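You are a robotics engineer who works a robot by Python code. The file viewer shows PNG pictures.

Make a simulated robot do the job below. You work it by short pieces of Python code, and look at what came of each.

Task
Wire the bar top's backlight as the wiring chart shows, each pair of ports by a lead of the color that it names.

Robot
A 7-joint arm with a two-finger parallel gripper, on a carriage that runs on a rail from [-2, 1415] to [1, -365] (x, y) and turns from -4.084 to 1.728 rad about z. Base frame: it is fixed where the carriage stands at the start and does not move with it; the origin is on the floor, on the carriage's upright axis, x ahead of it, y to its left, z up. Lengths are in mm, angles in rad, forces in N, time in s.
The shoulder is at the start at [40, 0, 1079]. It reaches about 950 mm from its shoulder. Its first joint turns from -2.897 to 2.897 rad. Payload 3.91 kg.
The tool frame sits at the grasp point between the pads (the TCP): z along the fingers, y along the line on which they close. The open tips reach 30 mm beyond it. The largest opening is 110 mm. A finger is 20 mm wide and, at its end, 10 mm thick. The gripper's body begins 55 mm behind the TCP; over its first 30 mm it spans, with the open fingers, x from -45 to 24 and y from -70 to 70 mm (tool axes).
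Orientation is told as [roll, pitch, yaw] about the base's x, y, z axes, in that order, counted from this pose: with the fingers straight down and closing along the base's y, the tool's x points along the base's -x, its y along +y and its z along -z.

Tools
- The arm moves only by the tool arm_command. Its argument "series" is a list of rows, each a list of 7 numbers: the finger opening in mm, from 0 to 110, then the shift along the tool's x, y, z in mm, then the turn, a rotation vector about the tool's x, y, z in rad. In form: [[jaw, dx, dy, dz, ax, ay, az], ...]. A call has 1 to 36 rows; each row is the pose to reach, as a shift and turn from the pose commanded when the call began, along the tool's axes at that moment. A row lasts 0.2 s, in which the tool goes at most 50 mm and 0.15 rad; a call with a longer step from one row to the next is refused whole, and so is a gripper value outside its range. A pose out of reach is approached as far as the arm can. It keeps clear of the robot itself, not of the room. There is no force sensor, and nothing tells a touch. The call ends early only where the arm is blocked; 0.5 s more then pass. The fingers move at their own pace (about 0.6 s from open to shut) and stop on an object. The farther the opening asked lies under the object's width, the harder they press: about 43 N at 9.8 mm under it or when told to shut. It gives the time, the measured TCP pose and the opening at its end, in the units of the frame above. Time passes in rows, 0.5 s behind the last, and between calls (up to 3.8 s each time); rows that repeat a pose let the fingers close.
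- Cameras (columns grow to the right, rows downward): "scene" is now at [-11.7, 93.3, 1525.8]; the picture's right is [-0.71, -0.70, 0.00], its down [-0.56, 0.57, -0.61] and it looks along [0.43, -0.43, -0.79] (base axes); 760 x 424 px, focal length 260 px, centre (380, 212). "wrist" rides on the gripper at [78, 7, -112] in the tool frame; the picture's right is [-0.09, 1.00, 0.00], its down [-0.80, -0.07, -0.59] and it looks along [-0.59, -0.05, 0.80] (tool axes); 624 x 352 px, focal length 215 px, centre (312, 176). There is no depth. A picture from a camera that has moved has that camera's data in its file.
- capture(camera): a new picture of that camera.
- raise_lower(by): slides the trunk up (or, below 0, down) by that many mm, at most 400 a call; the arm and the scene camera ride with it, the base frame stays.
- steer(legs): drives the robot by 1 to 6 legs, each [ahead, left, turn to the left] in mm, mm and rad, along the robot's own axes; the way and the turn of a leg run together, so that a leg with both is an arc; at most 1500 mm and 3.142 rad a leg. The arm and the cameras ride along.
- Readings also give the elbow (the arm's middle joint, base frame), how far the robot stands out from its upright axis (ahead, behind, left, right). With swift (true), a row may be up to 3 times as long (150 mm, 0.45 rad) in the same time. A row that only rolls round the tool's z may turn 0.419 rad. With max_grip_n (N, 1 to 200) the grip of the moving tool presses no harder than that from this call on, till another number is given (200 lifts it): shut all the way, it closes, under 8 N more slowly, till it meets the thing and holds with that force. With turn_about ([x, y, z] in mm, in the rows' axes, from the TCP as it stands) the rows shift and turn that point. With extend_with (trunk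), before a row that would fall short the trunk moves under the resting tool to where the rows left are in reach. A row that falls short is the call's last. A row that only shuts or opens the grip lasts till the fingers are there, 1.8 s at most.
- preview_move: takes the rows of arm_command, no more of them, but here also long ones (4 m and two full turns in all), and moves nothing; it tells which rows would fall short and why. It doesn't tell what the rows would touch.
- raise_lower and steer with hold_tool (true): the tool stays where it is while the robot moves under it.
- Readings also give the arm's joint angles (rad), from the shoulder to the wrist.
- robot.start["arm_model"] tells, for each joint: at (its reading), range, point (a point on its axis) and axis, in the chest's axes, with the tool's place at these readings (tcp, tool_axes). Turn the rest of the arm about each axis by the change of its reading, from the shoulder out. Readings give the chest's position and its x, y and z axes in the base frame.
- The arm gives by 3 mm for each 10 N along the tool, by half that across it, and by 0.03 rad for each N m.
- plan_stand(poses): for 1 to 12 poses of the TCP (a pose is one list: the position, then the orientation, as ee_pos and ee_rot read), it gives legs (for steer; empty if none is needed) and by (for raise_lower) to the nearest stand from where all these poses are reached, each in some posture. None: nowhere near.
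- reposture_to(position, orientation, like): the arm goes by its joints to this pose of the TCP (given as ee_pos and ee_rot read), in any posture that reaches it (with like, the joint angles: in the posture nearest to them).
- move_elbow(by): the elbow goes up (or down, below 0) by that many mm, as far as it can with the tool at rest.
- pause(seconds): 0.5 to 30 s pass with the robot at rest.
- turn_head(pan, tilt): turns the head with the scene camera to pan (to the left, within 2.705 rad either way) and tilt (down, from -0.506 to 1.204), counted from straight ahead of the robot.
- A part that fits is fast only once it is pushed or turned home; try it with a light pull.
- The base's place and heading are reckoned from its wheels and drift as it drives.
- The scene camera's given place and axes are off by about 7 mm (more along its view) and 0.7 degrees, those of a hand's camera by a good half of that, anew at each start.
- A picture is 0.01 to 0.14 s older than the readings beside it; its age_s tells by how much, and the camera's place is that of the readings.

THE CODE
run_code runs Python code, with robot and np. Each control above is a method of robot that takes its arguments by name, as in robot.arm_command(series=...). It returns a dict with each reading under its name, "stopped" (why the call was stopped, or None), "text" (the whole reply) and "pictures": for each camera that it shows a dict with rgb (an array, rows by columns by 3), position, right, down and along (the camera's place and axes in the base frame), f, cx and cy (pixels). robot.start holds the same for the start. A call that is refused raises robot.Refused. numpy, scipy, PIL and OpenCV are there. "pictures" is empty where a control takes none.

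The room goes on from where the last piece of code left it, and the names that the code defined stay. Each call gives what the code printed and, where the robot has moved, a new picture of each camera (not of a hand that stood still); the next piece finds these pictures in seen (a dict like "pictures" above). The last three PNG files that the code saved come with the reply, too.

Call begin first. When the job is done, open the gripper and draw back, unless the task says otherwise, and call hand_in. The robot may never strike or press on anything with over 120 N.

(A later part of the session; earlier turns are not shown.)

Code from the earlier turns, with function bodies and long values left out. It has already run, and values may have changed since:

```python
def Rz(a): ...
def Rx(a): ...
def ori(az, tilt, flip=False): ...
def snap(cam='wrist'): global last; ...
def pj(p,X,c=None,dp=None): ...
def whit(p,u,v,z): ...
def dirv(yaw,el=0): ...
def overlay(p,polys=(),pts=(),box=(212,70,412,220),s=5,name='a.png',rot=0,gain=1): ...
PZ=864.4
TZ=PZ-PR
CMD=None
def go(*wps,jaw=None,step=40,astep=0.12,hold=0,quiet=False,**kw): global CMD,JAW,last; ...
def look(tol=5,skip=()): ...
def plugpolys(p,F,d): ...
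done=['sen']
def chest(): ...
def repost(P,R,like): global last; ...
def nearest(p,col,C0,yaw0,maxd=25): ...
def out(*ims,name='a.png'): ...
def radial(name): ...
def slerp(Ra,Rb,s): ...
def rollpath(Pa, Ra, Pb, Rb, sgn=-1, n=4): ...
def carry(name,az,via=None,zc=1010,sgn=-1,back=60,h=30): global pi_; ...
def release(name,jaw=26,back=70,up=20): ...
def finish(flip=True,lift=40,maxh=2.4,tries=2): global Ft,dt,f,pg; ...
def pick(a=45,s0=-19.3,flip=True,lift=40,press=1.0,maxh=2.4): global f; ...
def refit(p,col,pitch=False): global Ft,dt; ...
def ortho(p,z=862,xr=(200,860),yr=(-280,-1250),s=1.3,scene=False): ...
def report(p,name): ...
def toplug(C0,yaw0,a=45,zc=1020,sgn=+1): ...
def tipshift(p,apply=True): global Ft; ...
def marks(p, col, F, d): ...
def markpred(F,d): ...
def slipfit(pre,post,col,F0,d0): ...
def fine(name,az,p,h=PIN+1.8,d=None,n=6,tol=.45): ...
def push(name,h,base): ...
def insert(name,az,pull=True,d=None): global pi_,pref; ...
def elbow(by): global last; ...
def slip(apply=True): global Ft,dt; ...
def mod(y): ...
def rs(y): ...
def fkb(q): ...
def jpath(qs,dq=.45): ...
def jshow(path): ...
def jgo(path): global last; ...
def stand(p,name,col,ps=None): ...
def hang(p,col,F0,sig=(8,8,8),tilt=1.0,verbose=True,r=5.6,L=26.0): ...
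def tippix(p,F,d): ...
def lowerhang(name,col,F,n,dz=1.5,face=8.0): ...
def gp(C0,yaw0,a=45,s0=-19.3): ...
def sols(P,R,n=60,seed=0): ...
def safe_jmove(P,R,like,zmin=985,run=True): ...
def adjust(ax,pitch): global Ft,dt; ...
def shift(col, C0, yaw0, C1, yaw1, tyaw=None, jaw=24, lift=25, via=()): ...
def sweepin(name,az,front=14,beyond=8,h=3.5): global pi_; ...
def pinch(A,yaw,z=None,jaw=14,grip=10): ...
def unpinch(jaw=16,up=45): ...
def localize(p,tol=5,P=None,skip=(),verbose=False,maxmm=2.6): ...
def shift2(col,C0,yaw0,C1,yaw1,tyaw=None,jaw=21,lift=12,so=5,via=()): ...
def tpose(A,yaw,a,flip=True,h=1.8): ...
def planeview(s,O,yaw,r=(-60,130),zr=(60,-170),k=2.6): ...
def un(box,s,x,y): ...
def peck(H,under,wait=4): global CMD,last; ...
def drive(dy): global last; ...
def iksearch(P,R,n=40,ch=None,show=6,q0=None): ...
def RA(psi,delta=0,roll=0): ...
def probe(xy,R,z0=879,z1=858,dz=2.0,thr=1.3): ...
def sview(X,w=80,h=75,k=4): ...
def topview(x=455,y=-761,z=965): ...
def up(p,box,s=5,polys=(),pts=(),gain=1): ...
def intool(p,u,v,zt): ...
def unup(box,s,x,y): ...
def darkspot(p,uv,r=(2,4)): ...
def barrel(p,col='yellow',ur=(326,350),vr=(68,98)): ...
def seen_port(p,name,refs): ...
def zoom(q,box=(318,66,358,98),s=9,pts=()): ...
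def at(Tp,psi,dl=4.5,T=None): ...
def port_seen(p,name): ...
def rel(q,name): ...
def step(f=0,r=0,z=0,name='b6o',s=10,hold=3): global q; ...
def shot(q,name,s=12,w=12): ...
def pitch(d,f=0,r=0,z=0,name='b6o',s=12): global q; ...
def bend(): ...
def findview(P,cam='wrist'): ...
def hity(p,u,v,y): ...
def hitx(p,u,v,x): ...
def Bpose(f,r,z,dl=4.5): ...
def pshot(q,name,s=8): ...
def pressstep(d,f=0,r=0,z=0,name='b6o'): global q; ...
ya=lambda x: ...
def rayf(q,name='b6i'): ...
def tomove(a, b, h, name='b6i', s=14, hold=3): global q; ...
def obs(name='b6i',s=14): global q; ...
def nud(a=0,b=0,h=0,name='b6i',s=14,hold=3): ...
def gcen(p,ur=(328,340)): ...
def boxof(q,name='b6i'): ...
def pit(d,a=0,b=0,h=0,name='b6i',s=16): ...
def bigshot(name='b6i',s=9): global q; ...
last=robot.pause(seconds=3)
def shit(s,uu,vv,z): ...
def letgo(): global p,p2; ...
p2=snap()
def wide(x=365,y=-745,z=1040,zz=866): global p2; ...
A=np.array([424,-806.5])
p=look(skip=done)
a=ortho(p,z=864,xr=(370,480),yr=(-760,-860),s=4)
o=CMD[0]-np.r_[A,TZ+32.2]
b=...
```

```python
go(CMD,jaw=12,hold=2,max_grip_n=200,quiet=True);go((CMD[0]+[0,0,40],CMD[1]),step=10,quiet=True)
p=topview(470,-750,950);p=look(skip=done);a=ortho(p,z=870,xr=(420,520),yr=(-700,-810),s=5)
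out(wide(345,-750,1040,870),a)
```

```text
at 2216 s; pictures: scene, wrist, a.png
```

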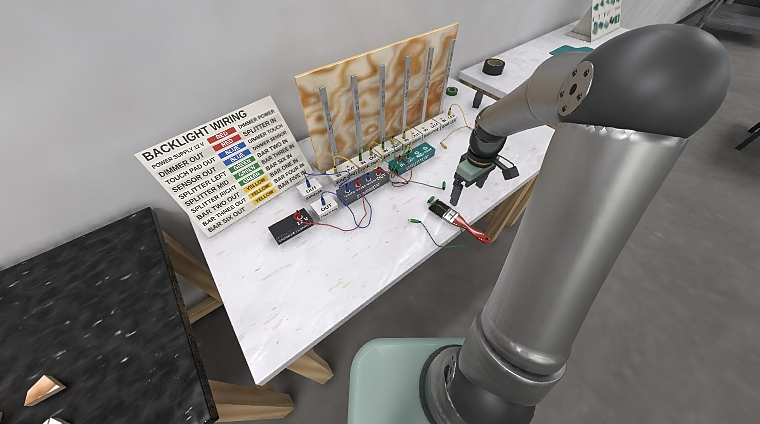

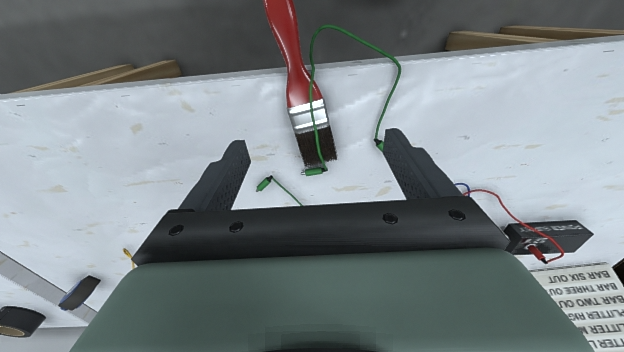

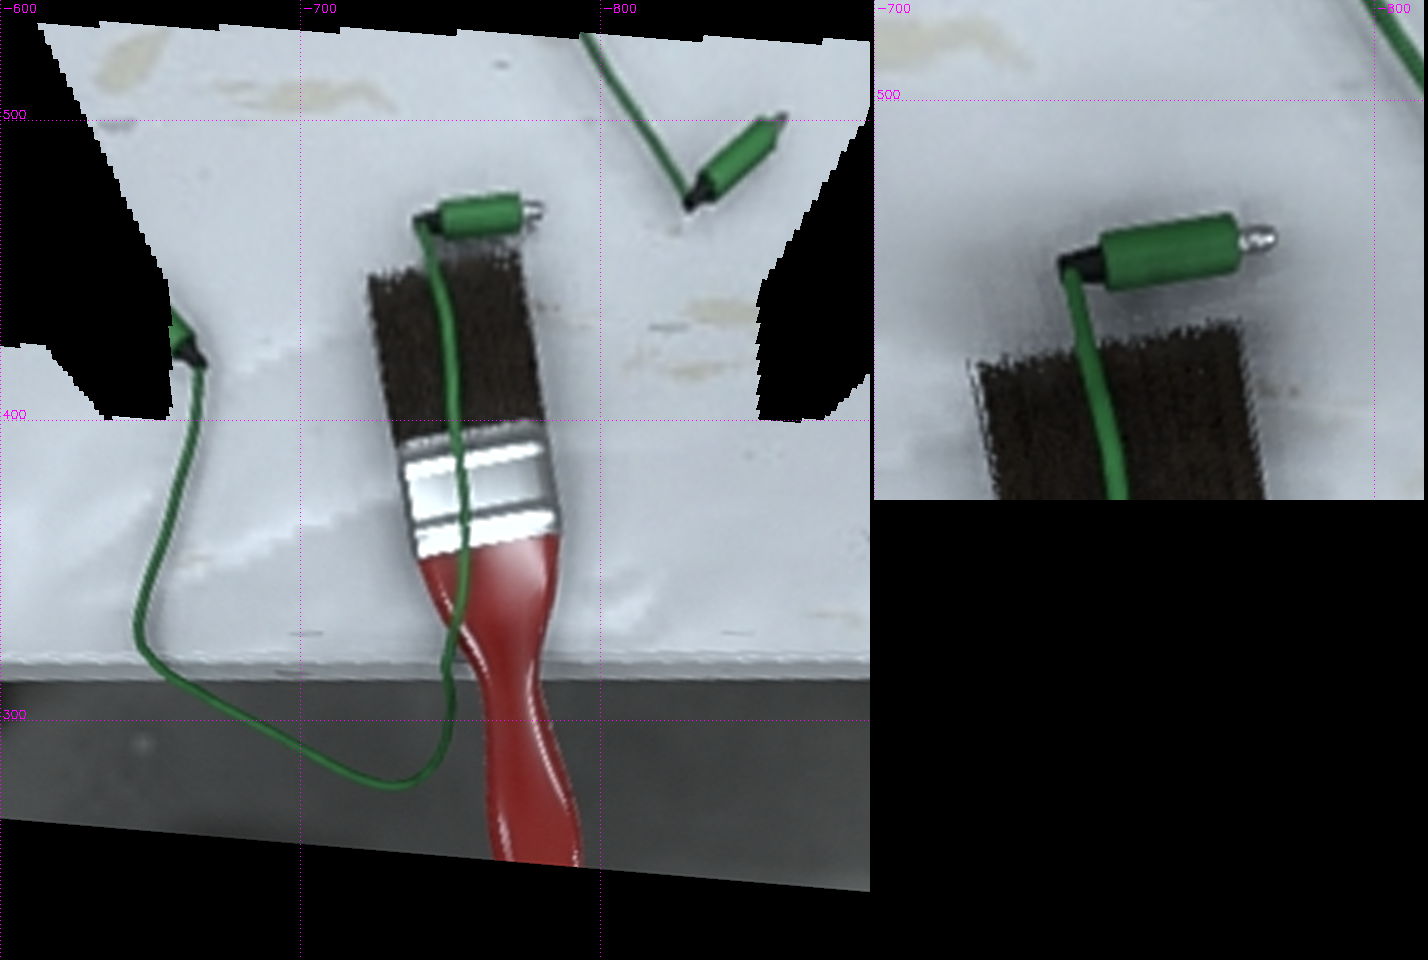

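```python
A=np.array([285.5,-712.])
go((np.r_[A,1000],ori(64,0)),(np.r_[A,940],ori(64,0)),jaw=16,hold=1,step=30,quiet=True)
p=look(skip=done);a=ortho(p,z=868,xr=(230,340),yr=(-660,-800),s=4)
a2=ortho(p2,z=868,xr=(230,340),yr=(-660,-800),s=4);out(a,a2)
```

```text
at 2219 s; pictures: scene, wrist, a.png
```

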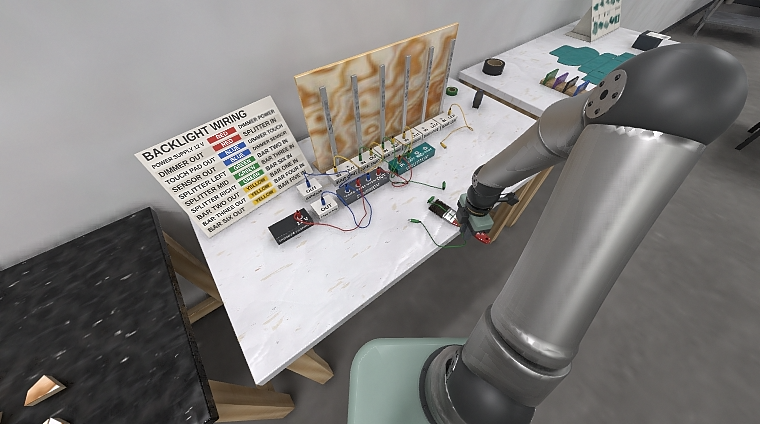

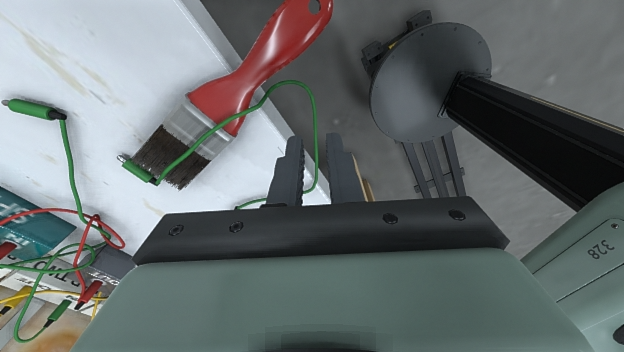

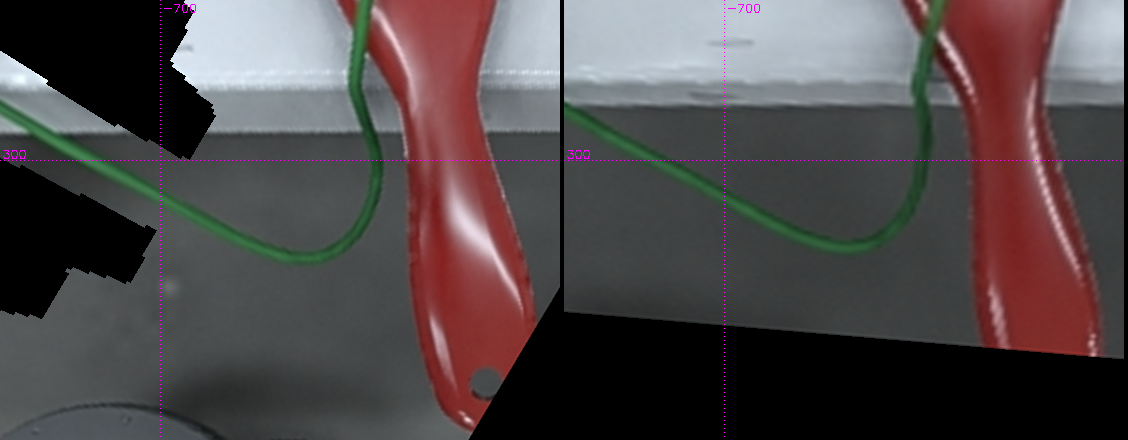

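```python
A=np.array([286,-712.]);pinch(A,64,z=843,jaw=16,grip=15);o=CMD[0]-np.r_[A,873];o[2]=0
if last['finger_gap']>1.5:
    go((np.array([286,-712,912.])+o,ori(64,0)),(np.array([276,-745,912.])+o,ori(70,0)),(np.array([274,-745,898.])+o,ori(70,0)),step=6,hold=2,quiet=True)
p=look(skip=done);out(p['rgb'][0:220,80:420].repeat(3,0).repeat(3,1))
```

```text
pinch gap 2.9
at 2226 s; pictures: scene, wrist, a.png
```

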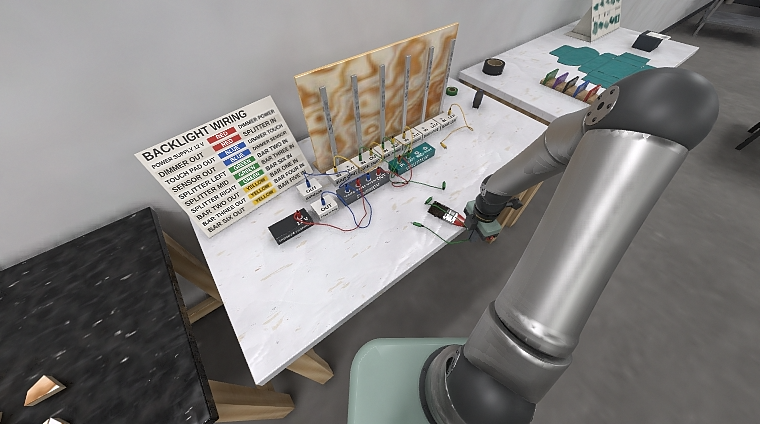

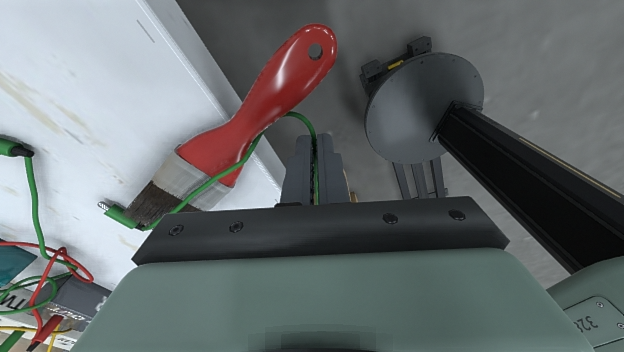

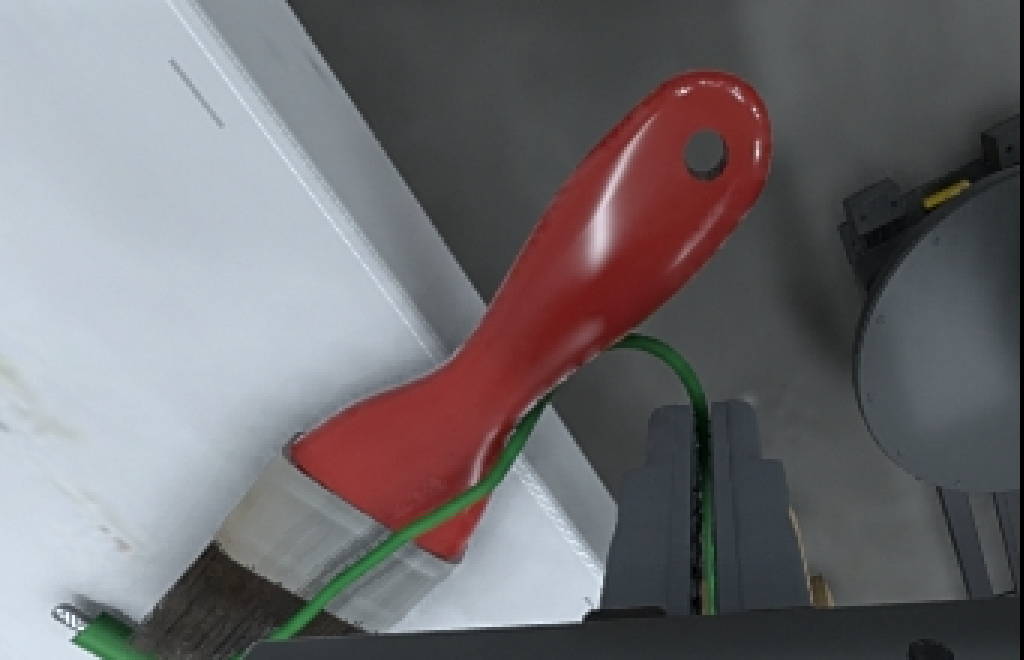

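```python
print(whit(p,315,51,872).round(0),whit(p,177,150,872).round(0),whit(p,233,187,872).round(0))
def tipp(X,az,tilt):
    R=ori(az,tilt);return np.asarray(X,float)+o-R[:,2]*27,R
go(tipp([278,-715,872],66,0),tipp([280,-715,900],66,-28),step=6,astep=.06,hold=1,quiet=True);a=snap()['rgb'][0:220,80:420].repeat(2,0).repeat(2,1)
go(tipp([276,-748,902],72,-28),step=6,hold=2,quiet=True);p=look(skip=done)
out(a,p['rgb'][0:220,80:420].repeat(2,0).repeat(2,1));out(sview(np.array([350,-765,880.]),50,45,7),name='b.png')
```

```text
[ 247. -800.  872.] [ 363. -786.  872.] [ 348. -740.  872.]
at 2232 s; pictures: scene, wrist, a.png, b.png
```

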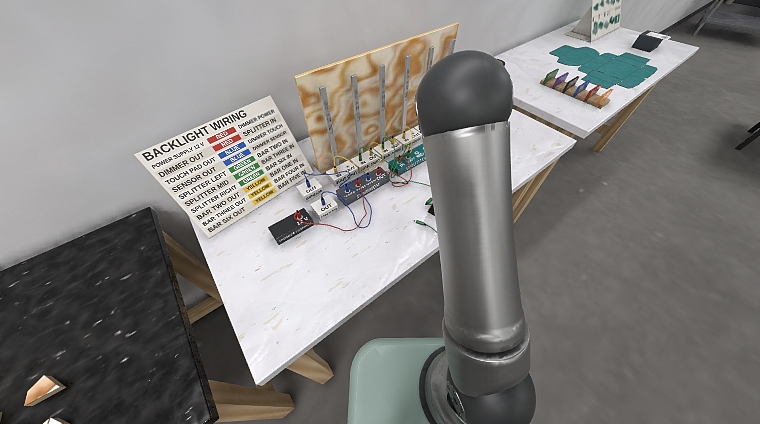

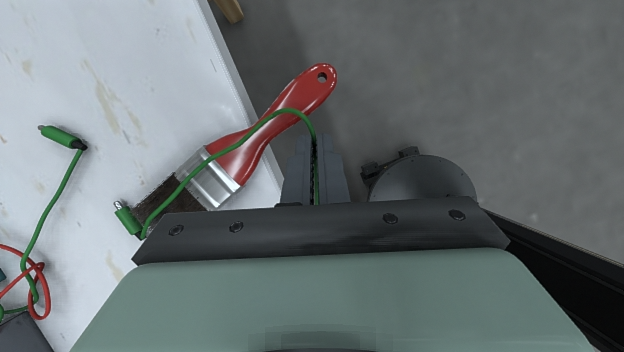

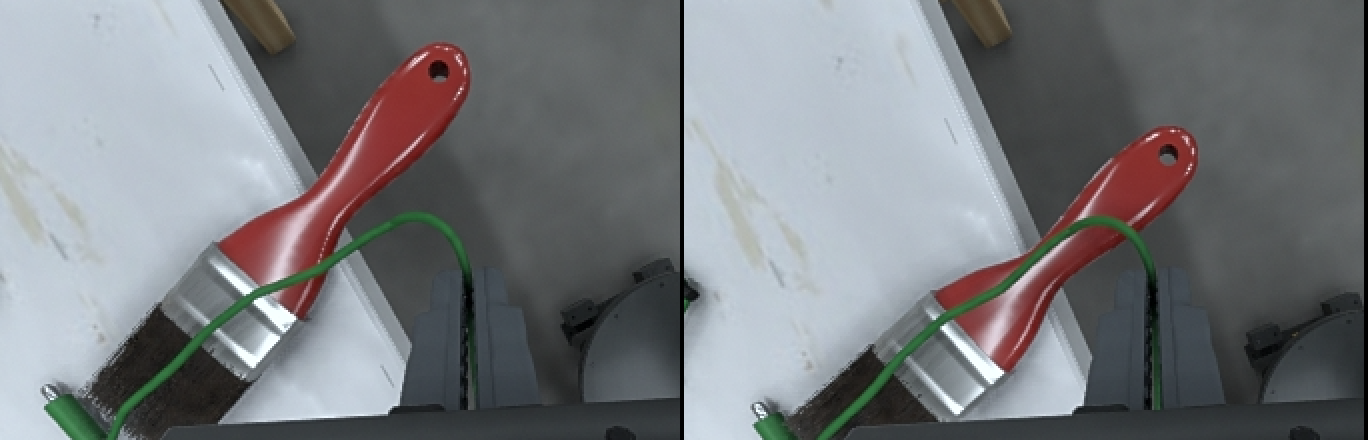

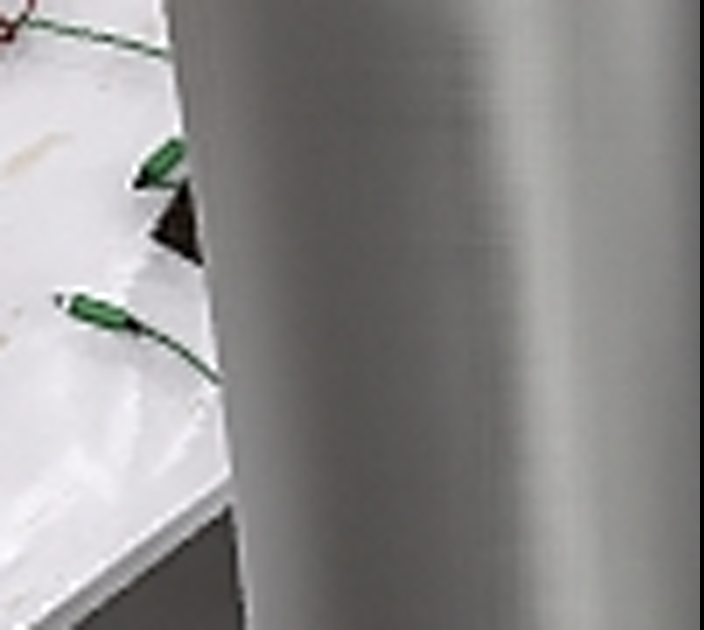

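```python
go(tipp([274,-757,900],74,-28),tipp([274,-757,880],74,-18),step=5,astep=.05,hold=3,quiet=True);a=snap()['rgb'][0:220,80:420].repeat(2,0).repeat(2,1)
go(CMD,jaw=12,hold=3,max_grip_n=200,quiet=True);b=snap()['rgb'][0:220,80:420].repeat(2,0).repeat(2,1);out(a,b,name='b.png')
go((CMD[0]+[0,0,40],CMD[1]),step=10,quiet=True)
p=topview(470,-745,970);p=look(skip=done);a=ortho(p,z=870,xr=(420,520),yr=(-690,-800),s=5)
out(wide(345,-750,1040,872),a)
```

```text
at 2242 s; pictures: scene, wrist, b.png, a.png
```

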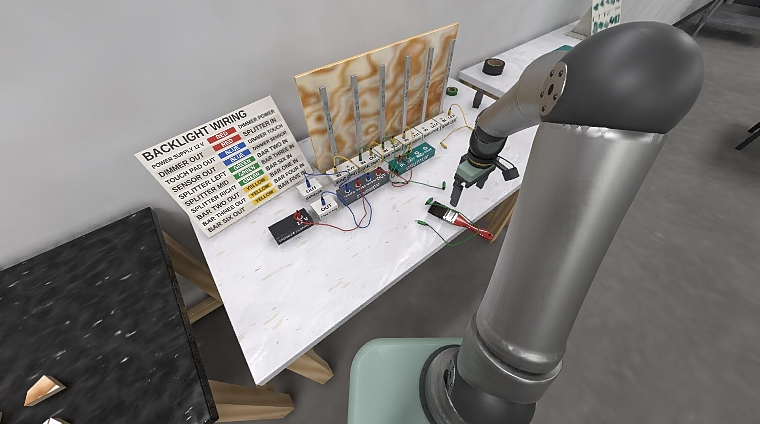

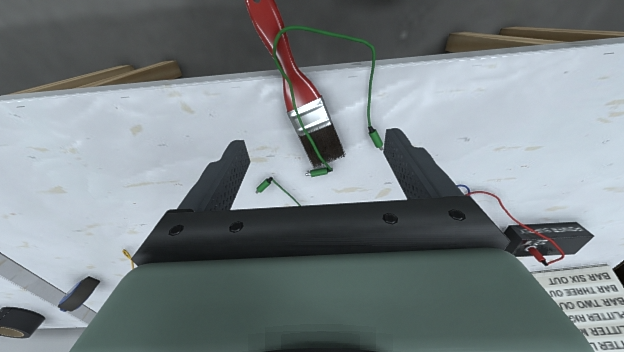

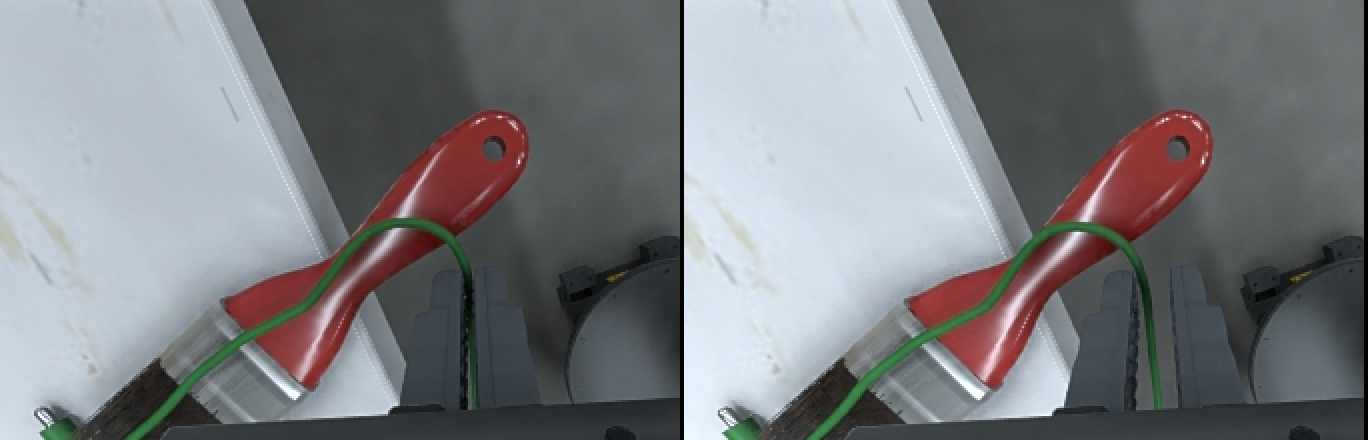

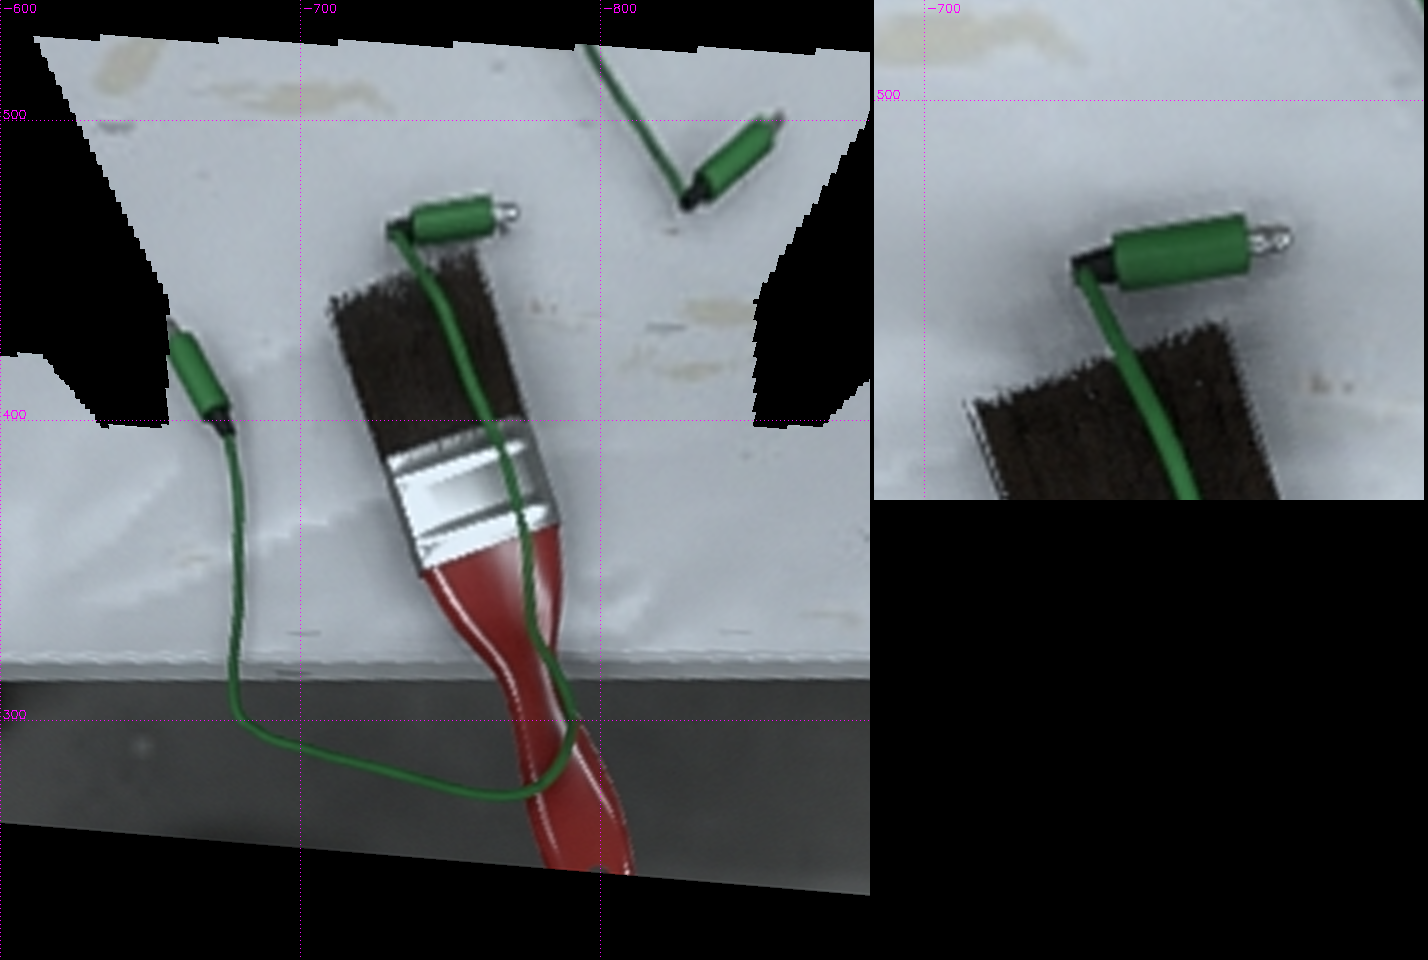

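```python
A=np.array([379,-770.])
go((np.r_[A,1000],ori(15,0)),jaw=14,step=30,quiet=True)
pinch(A,15,z=876.8,jaw=14,grip=15)
P0=CMD[0].copy();R0_=CMD[1].copy()
if last['finger_gap']>1.5:
    go((P0+[0,0,3],R0_),(P0+[-16.7,1.5,3],R0_),(P0+[-16.7,1.5,1],R0_),step=3,hold=2,quiet=True)
go(CMD,jaw=12,hold=2,max_grip_n=200,quiet=True)
go((CMD[0]+[0,0,40],CMD[1]),step=10,quiet=True)
p=topview(470,-740,960);p=look(skip=done);a=ortho(p,z=870,xr=(420,520),yr=(-690,-800),s=5)
out(wide(335,-750,1040,872),a)
```

```text
pinch gap 3.1
at 2255 s; pictures: scene, wrist, a.png
```

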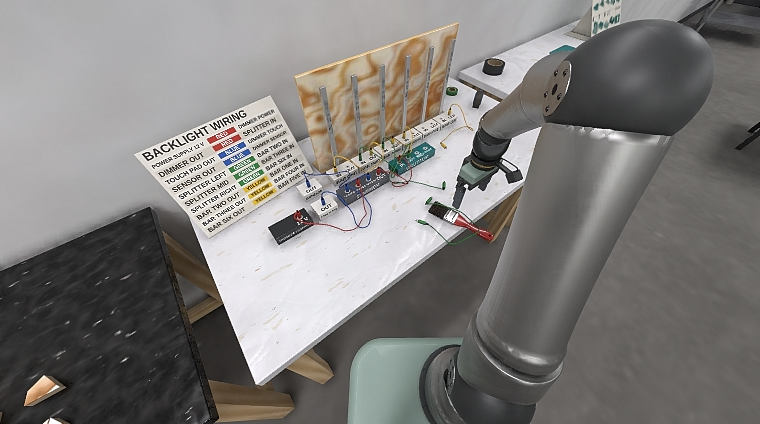

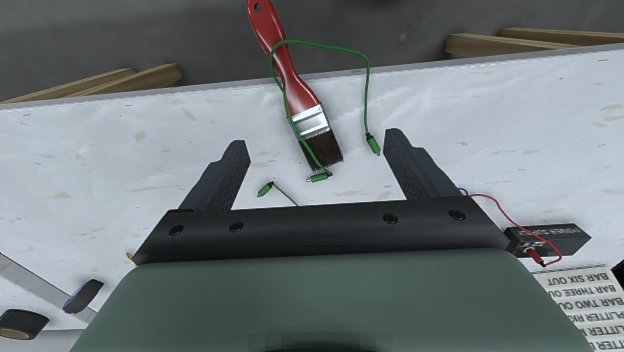

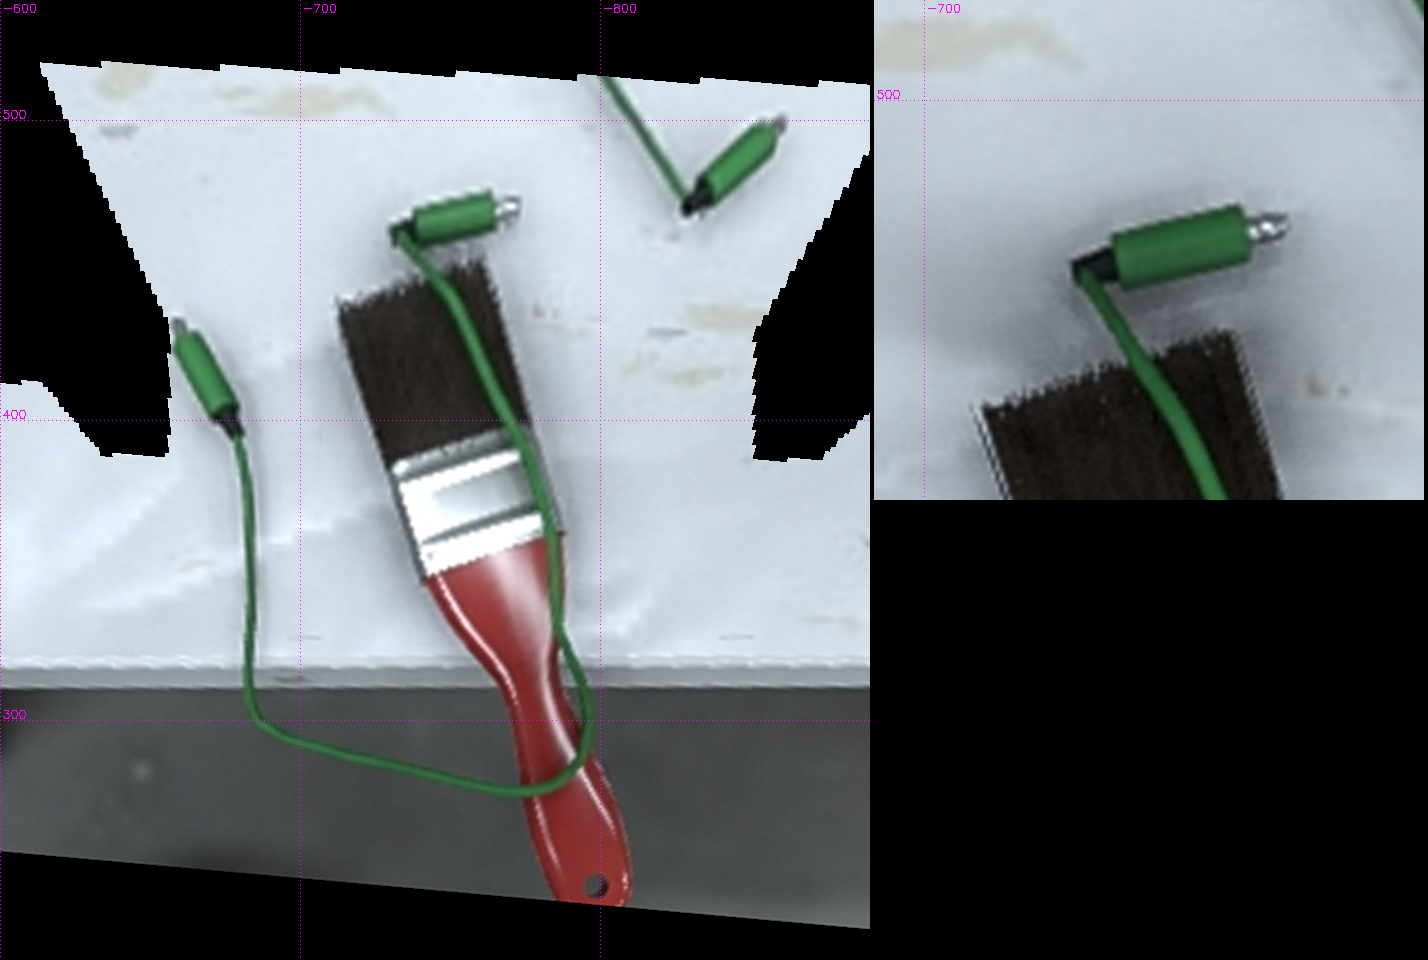

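```python
A=np.array([281.5,-750.])
go((np.r_[A,1000],ori(78,0)),jaw=16,step=30,quiet=True)
pinch(A,78,z=864,jaw=16,grip=15);P0=CMD[0].copy();R0_=CMD[1].copy()
if last['finger_gap']>1.5:
    go((P0+[0,0,7],R0_),(P0+[-19,0,7],R0_),(P0+[-19,0,1],R0_),step=3,hold=2,quiet=True)
p=look(skip=done);out(p['rgb'][0:260,60:420].repeat(3,0).repeat(3,1))
```

```text
pinch gap 2.8
at 2265 s; pictures: scene, wrist, a.png
```

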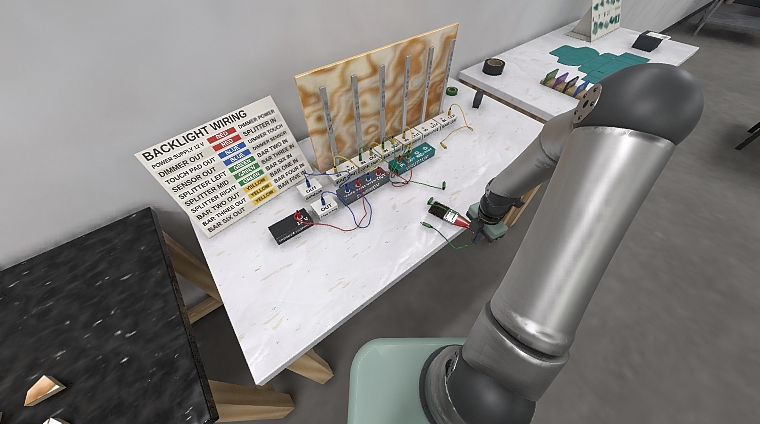

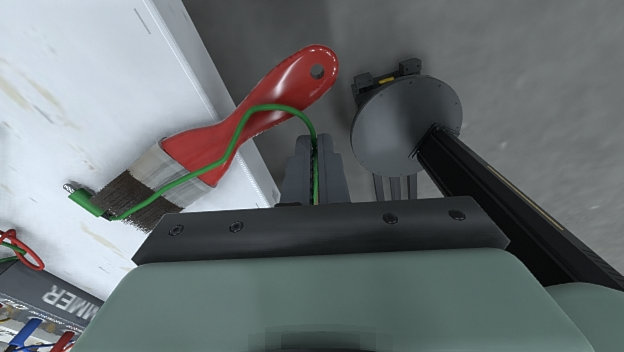

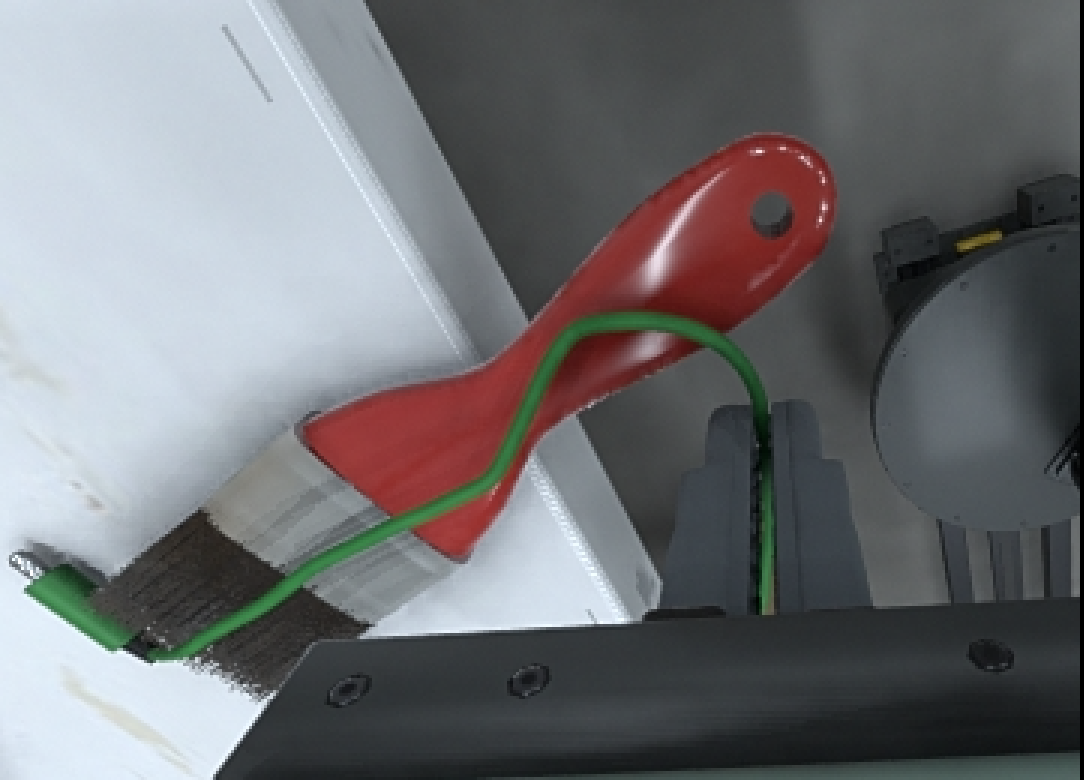

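```python
go(CMD,jaw=12,hold=3,max_grip_n=200,quiet=True)
go((CMD[0]+[0,0,40],CMD[1]),step=10,quiet=True)
p=topview(470,-740,970);p=look(skip=done);a=ortho(p,z=870,xr=(420,520),yr=(-690,-800),s=5)
out(wide(325,-750,1040,872),a)
```

```text
at 2273 s; pictures: scene, wrist, a.png
```

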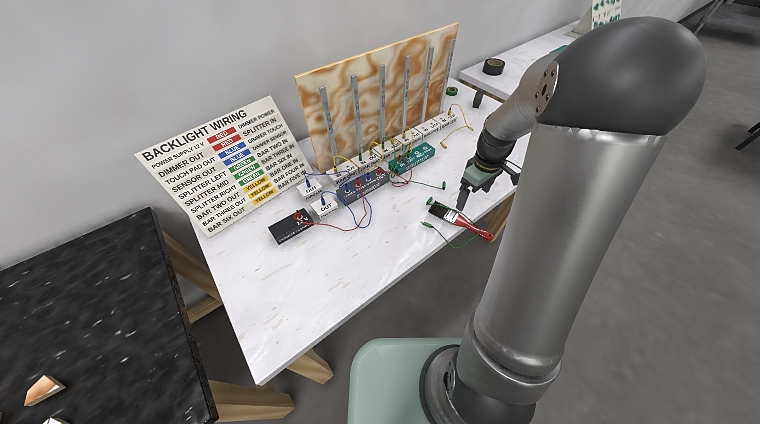

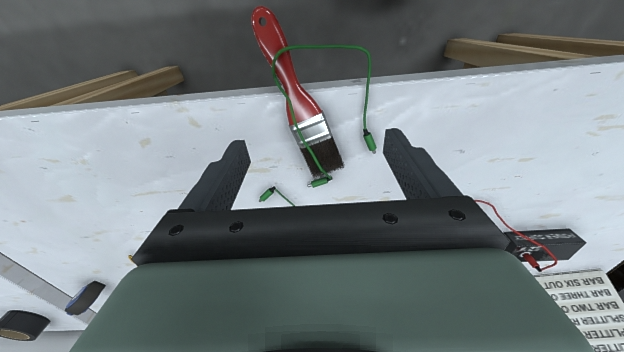

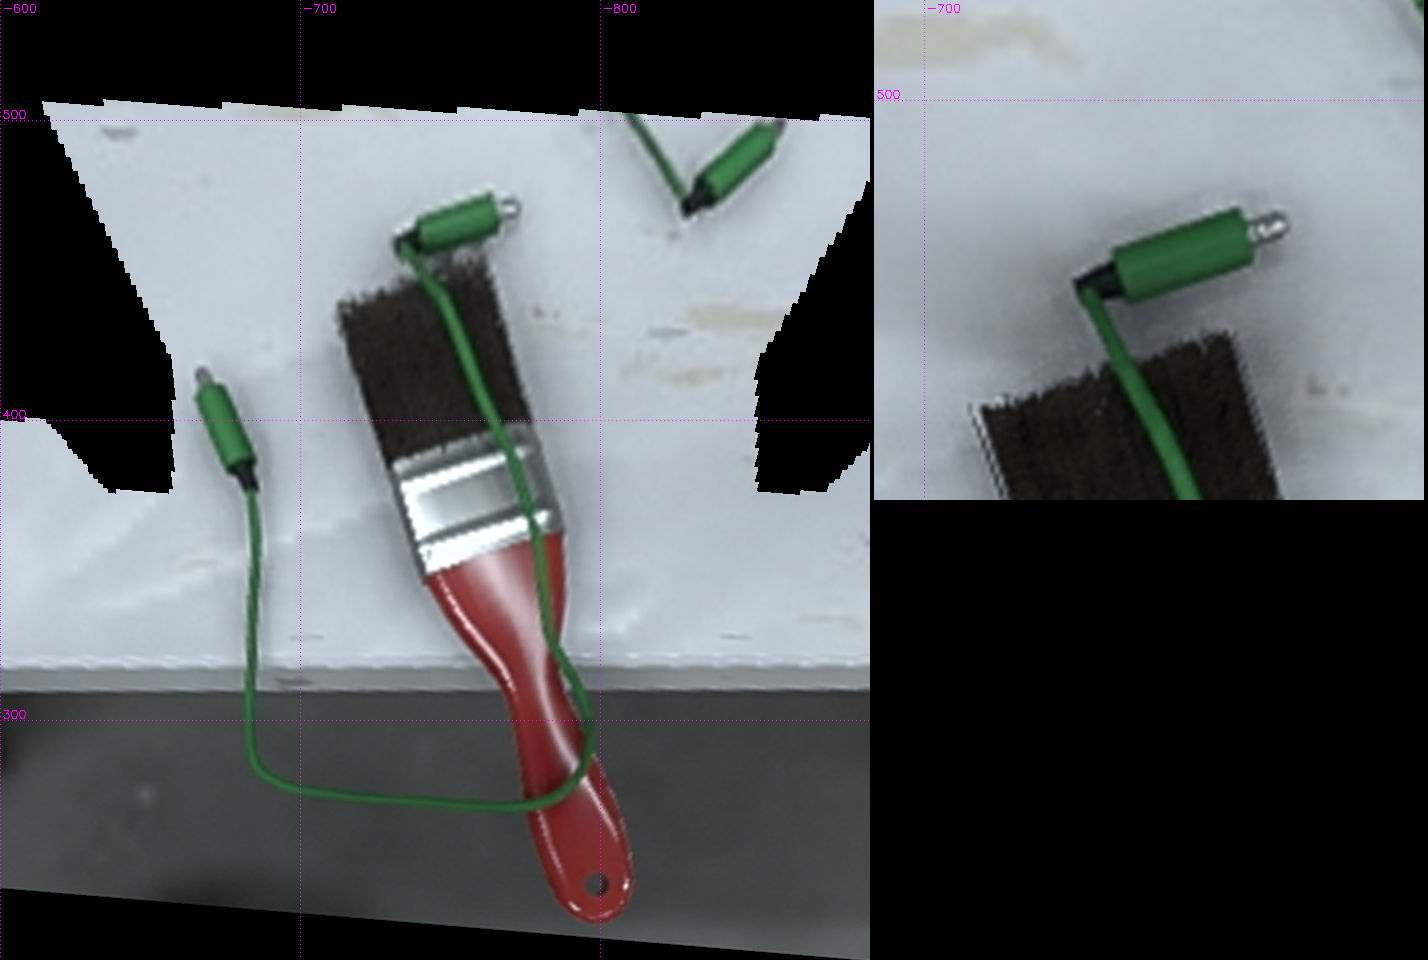

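```python
go((np.r_[476,-776,1000],ori(-72,0)),(np.r_[476,-776,940],ori(-72,0)),jaw=13,hold=1,step=30,quiet=True)
p=look(skip=done);ff=nearest(p,'green',np.array([469,-752.]),-72)
piv=ff['C']-ff['d']*22.2;A=ff['C'][:2]+ff['d'][:2]*24.5;y0=ff['yaw'];print(piv,A,y0)
a=overlay(p,plugpolys(p,ff['F'],ff['d']),[pj(p,np.r_[A,PZ])],(252,50,372,170),4,None,180)
pinch(A,y0,jaw=13,grip=15);o=CMD[0]-np.r_[A,TZ+32.2];o[2]=0
if 2<last['finger_gap']<6:
    wps=[(np.r_[piv[:2]+dirv(y)[:2]*46.7,TZ+34]+o,ori(y,0)) for y in np.linspace(y0,18.7,7)]
    go(*wps,step=6,astep=.1,hold=1,quiet=True);go((CMD[0]-[0,0,1.5],CMD[1]),step=3,quiet=True)
go(CMD,jaw=13,hold=2,max_grip_n=200,quiet=True);go((CMD[0]+[0,0,40],CMD[1]),step=10,quiet=True)
out(wide(335,-750,1040,872),a)
```

```text
plug green [ 469.4 -752.4  864.4  -71.4    0. ] rms 0.14 n 95
[ 462.33314504 -731.40364243  864.41210498] [ 477.21423615 -775.66923992] -71.41852156141752
pinch gap 4.5
at 2289 s; pictures: scene, wrist, a.png
```

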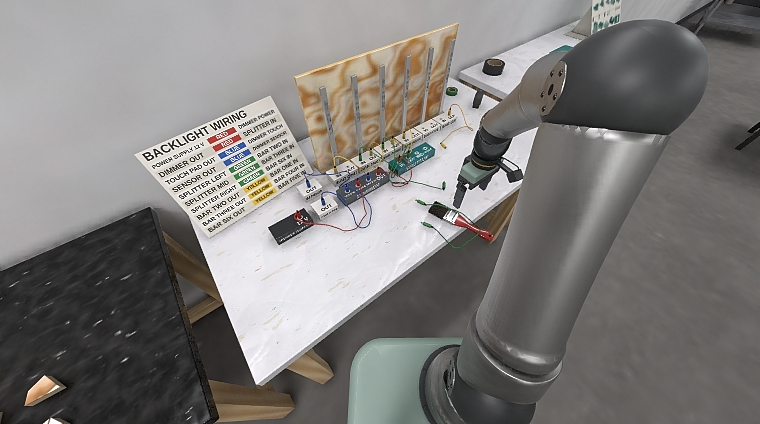

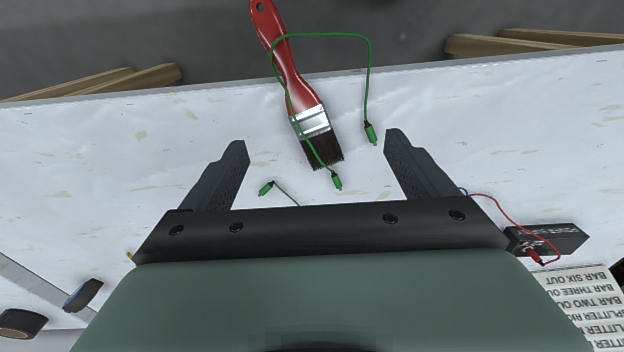

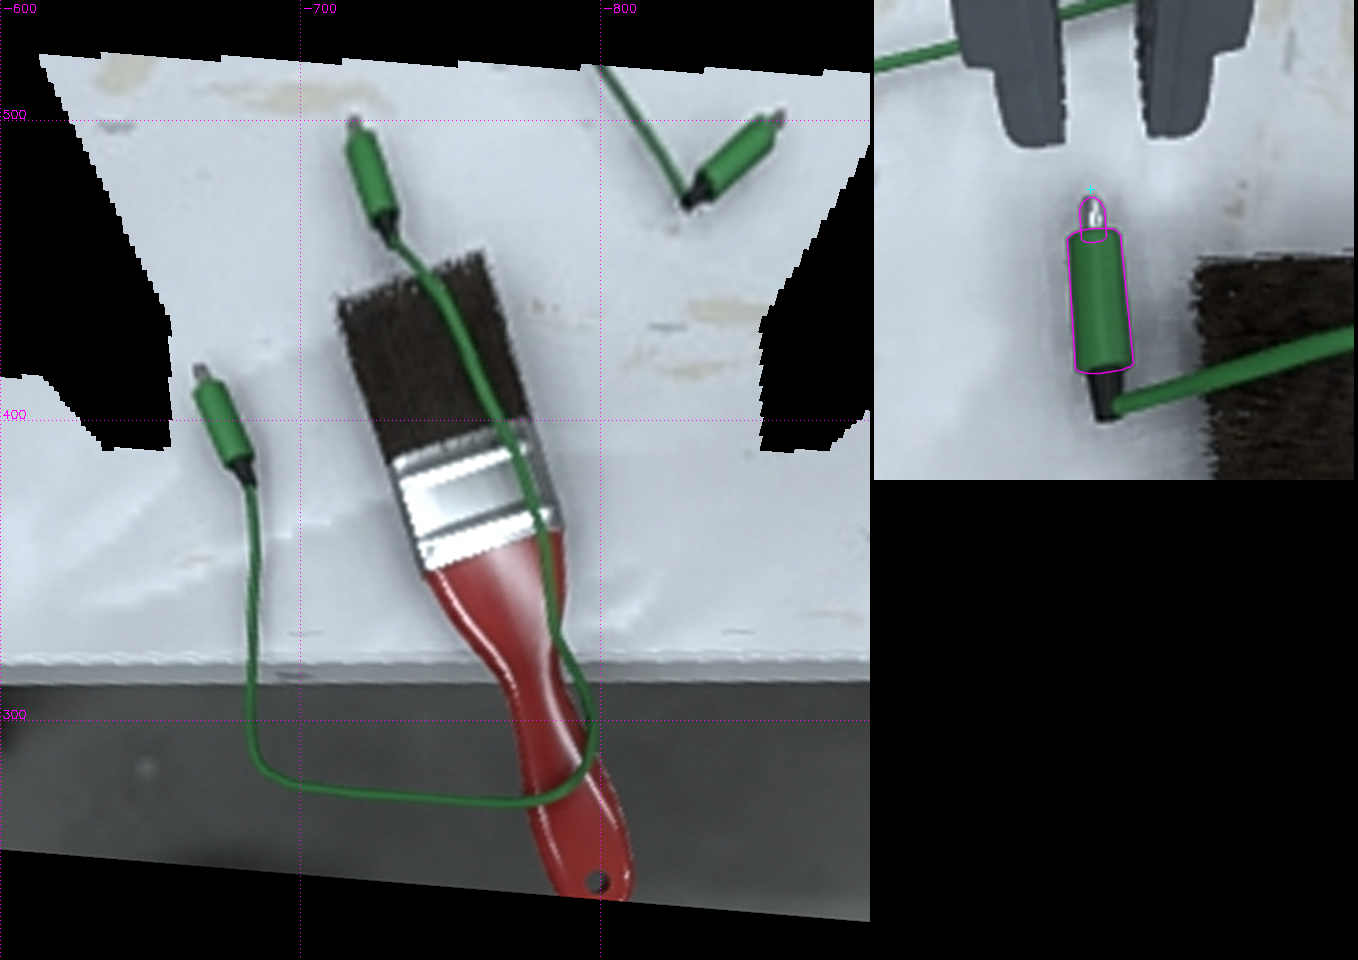

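```python
A=np.array([274.,-750.])
go((np.r_[A,1000],ori(87,0)),jaw=16,step=30,quiet=True)
pinch(A,87,z=864,jaw=16,grip=15);P0=CMD[0].copy();R0_=CMD[1].copy()
if last['finger_gap']>1.5:
    go((P0+[0,0,6],R0_),(P0+[-16,2,6],Rz(-12)@R0_),(P0+[-16,2,0],Rz(-12)@R0_),step=3,astep=.04,hold=2,quiet=True)
p=look(skip=done);a=p['rgb'][20:260,40:380].repeat(2,0).repeat(2,1)
go(CMD,jaw=12,hold=3,max_grip_n=200,quiet=True);b=snap()['rgb'][20:260,40:380].repeat(2,0).repeat(2,1);out(a,b,name='b.png')
go((CMD[0]+[0,0,40],CMD[1]),step=10,quiet=True)
p=topview(470,-740,970);p=look(skip=done);a=ortho(p,z=870,xr=(420,520),yr=(-690,-800),s=5)
out(wide(325,-750,1040,872),a)
```

```text
pinch gap 3.0
at 2307 s; pictures: scene, wrist, b.png, a.png
```

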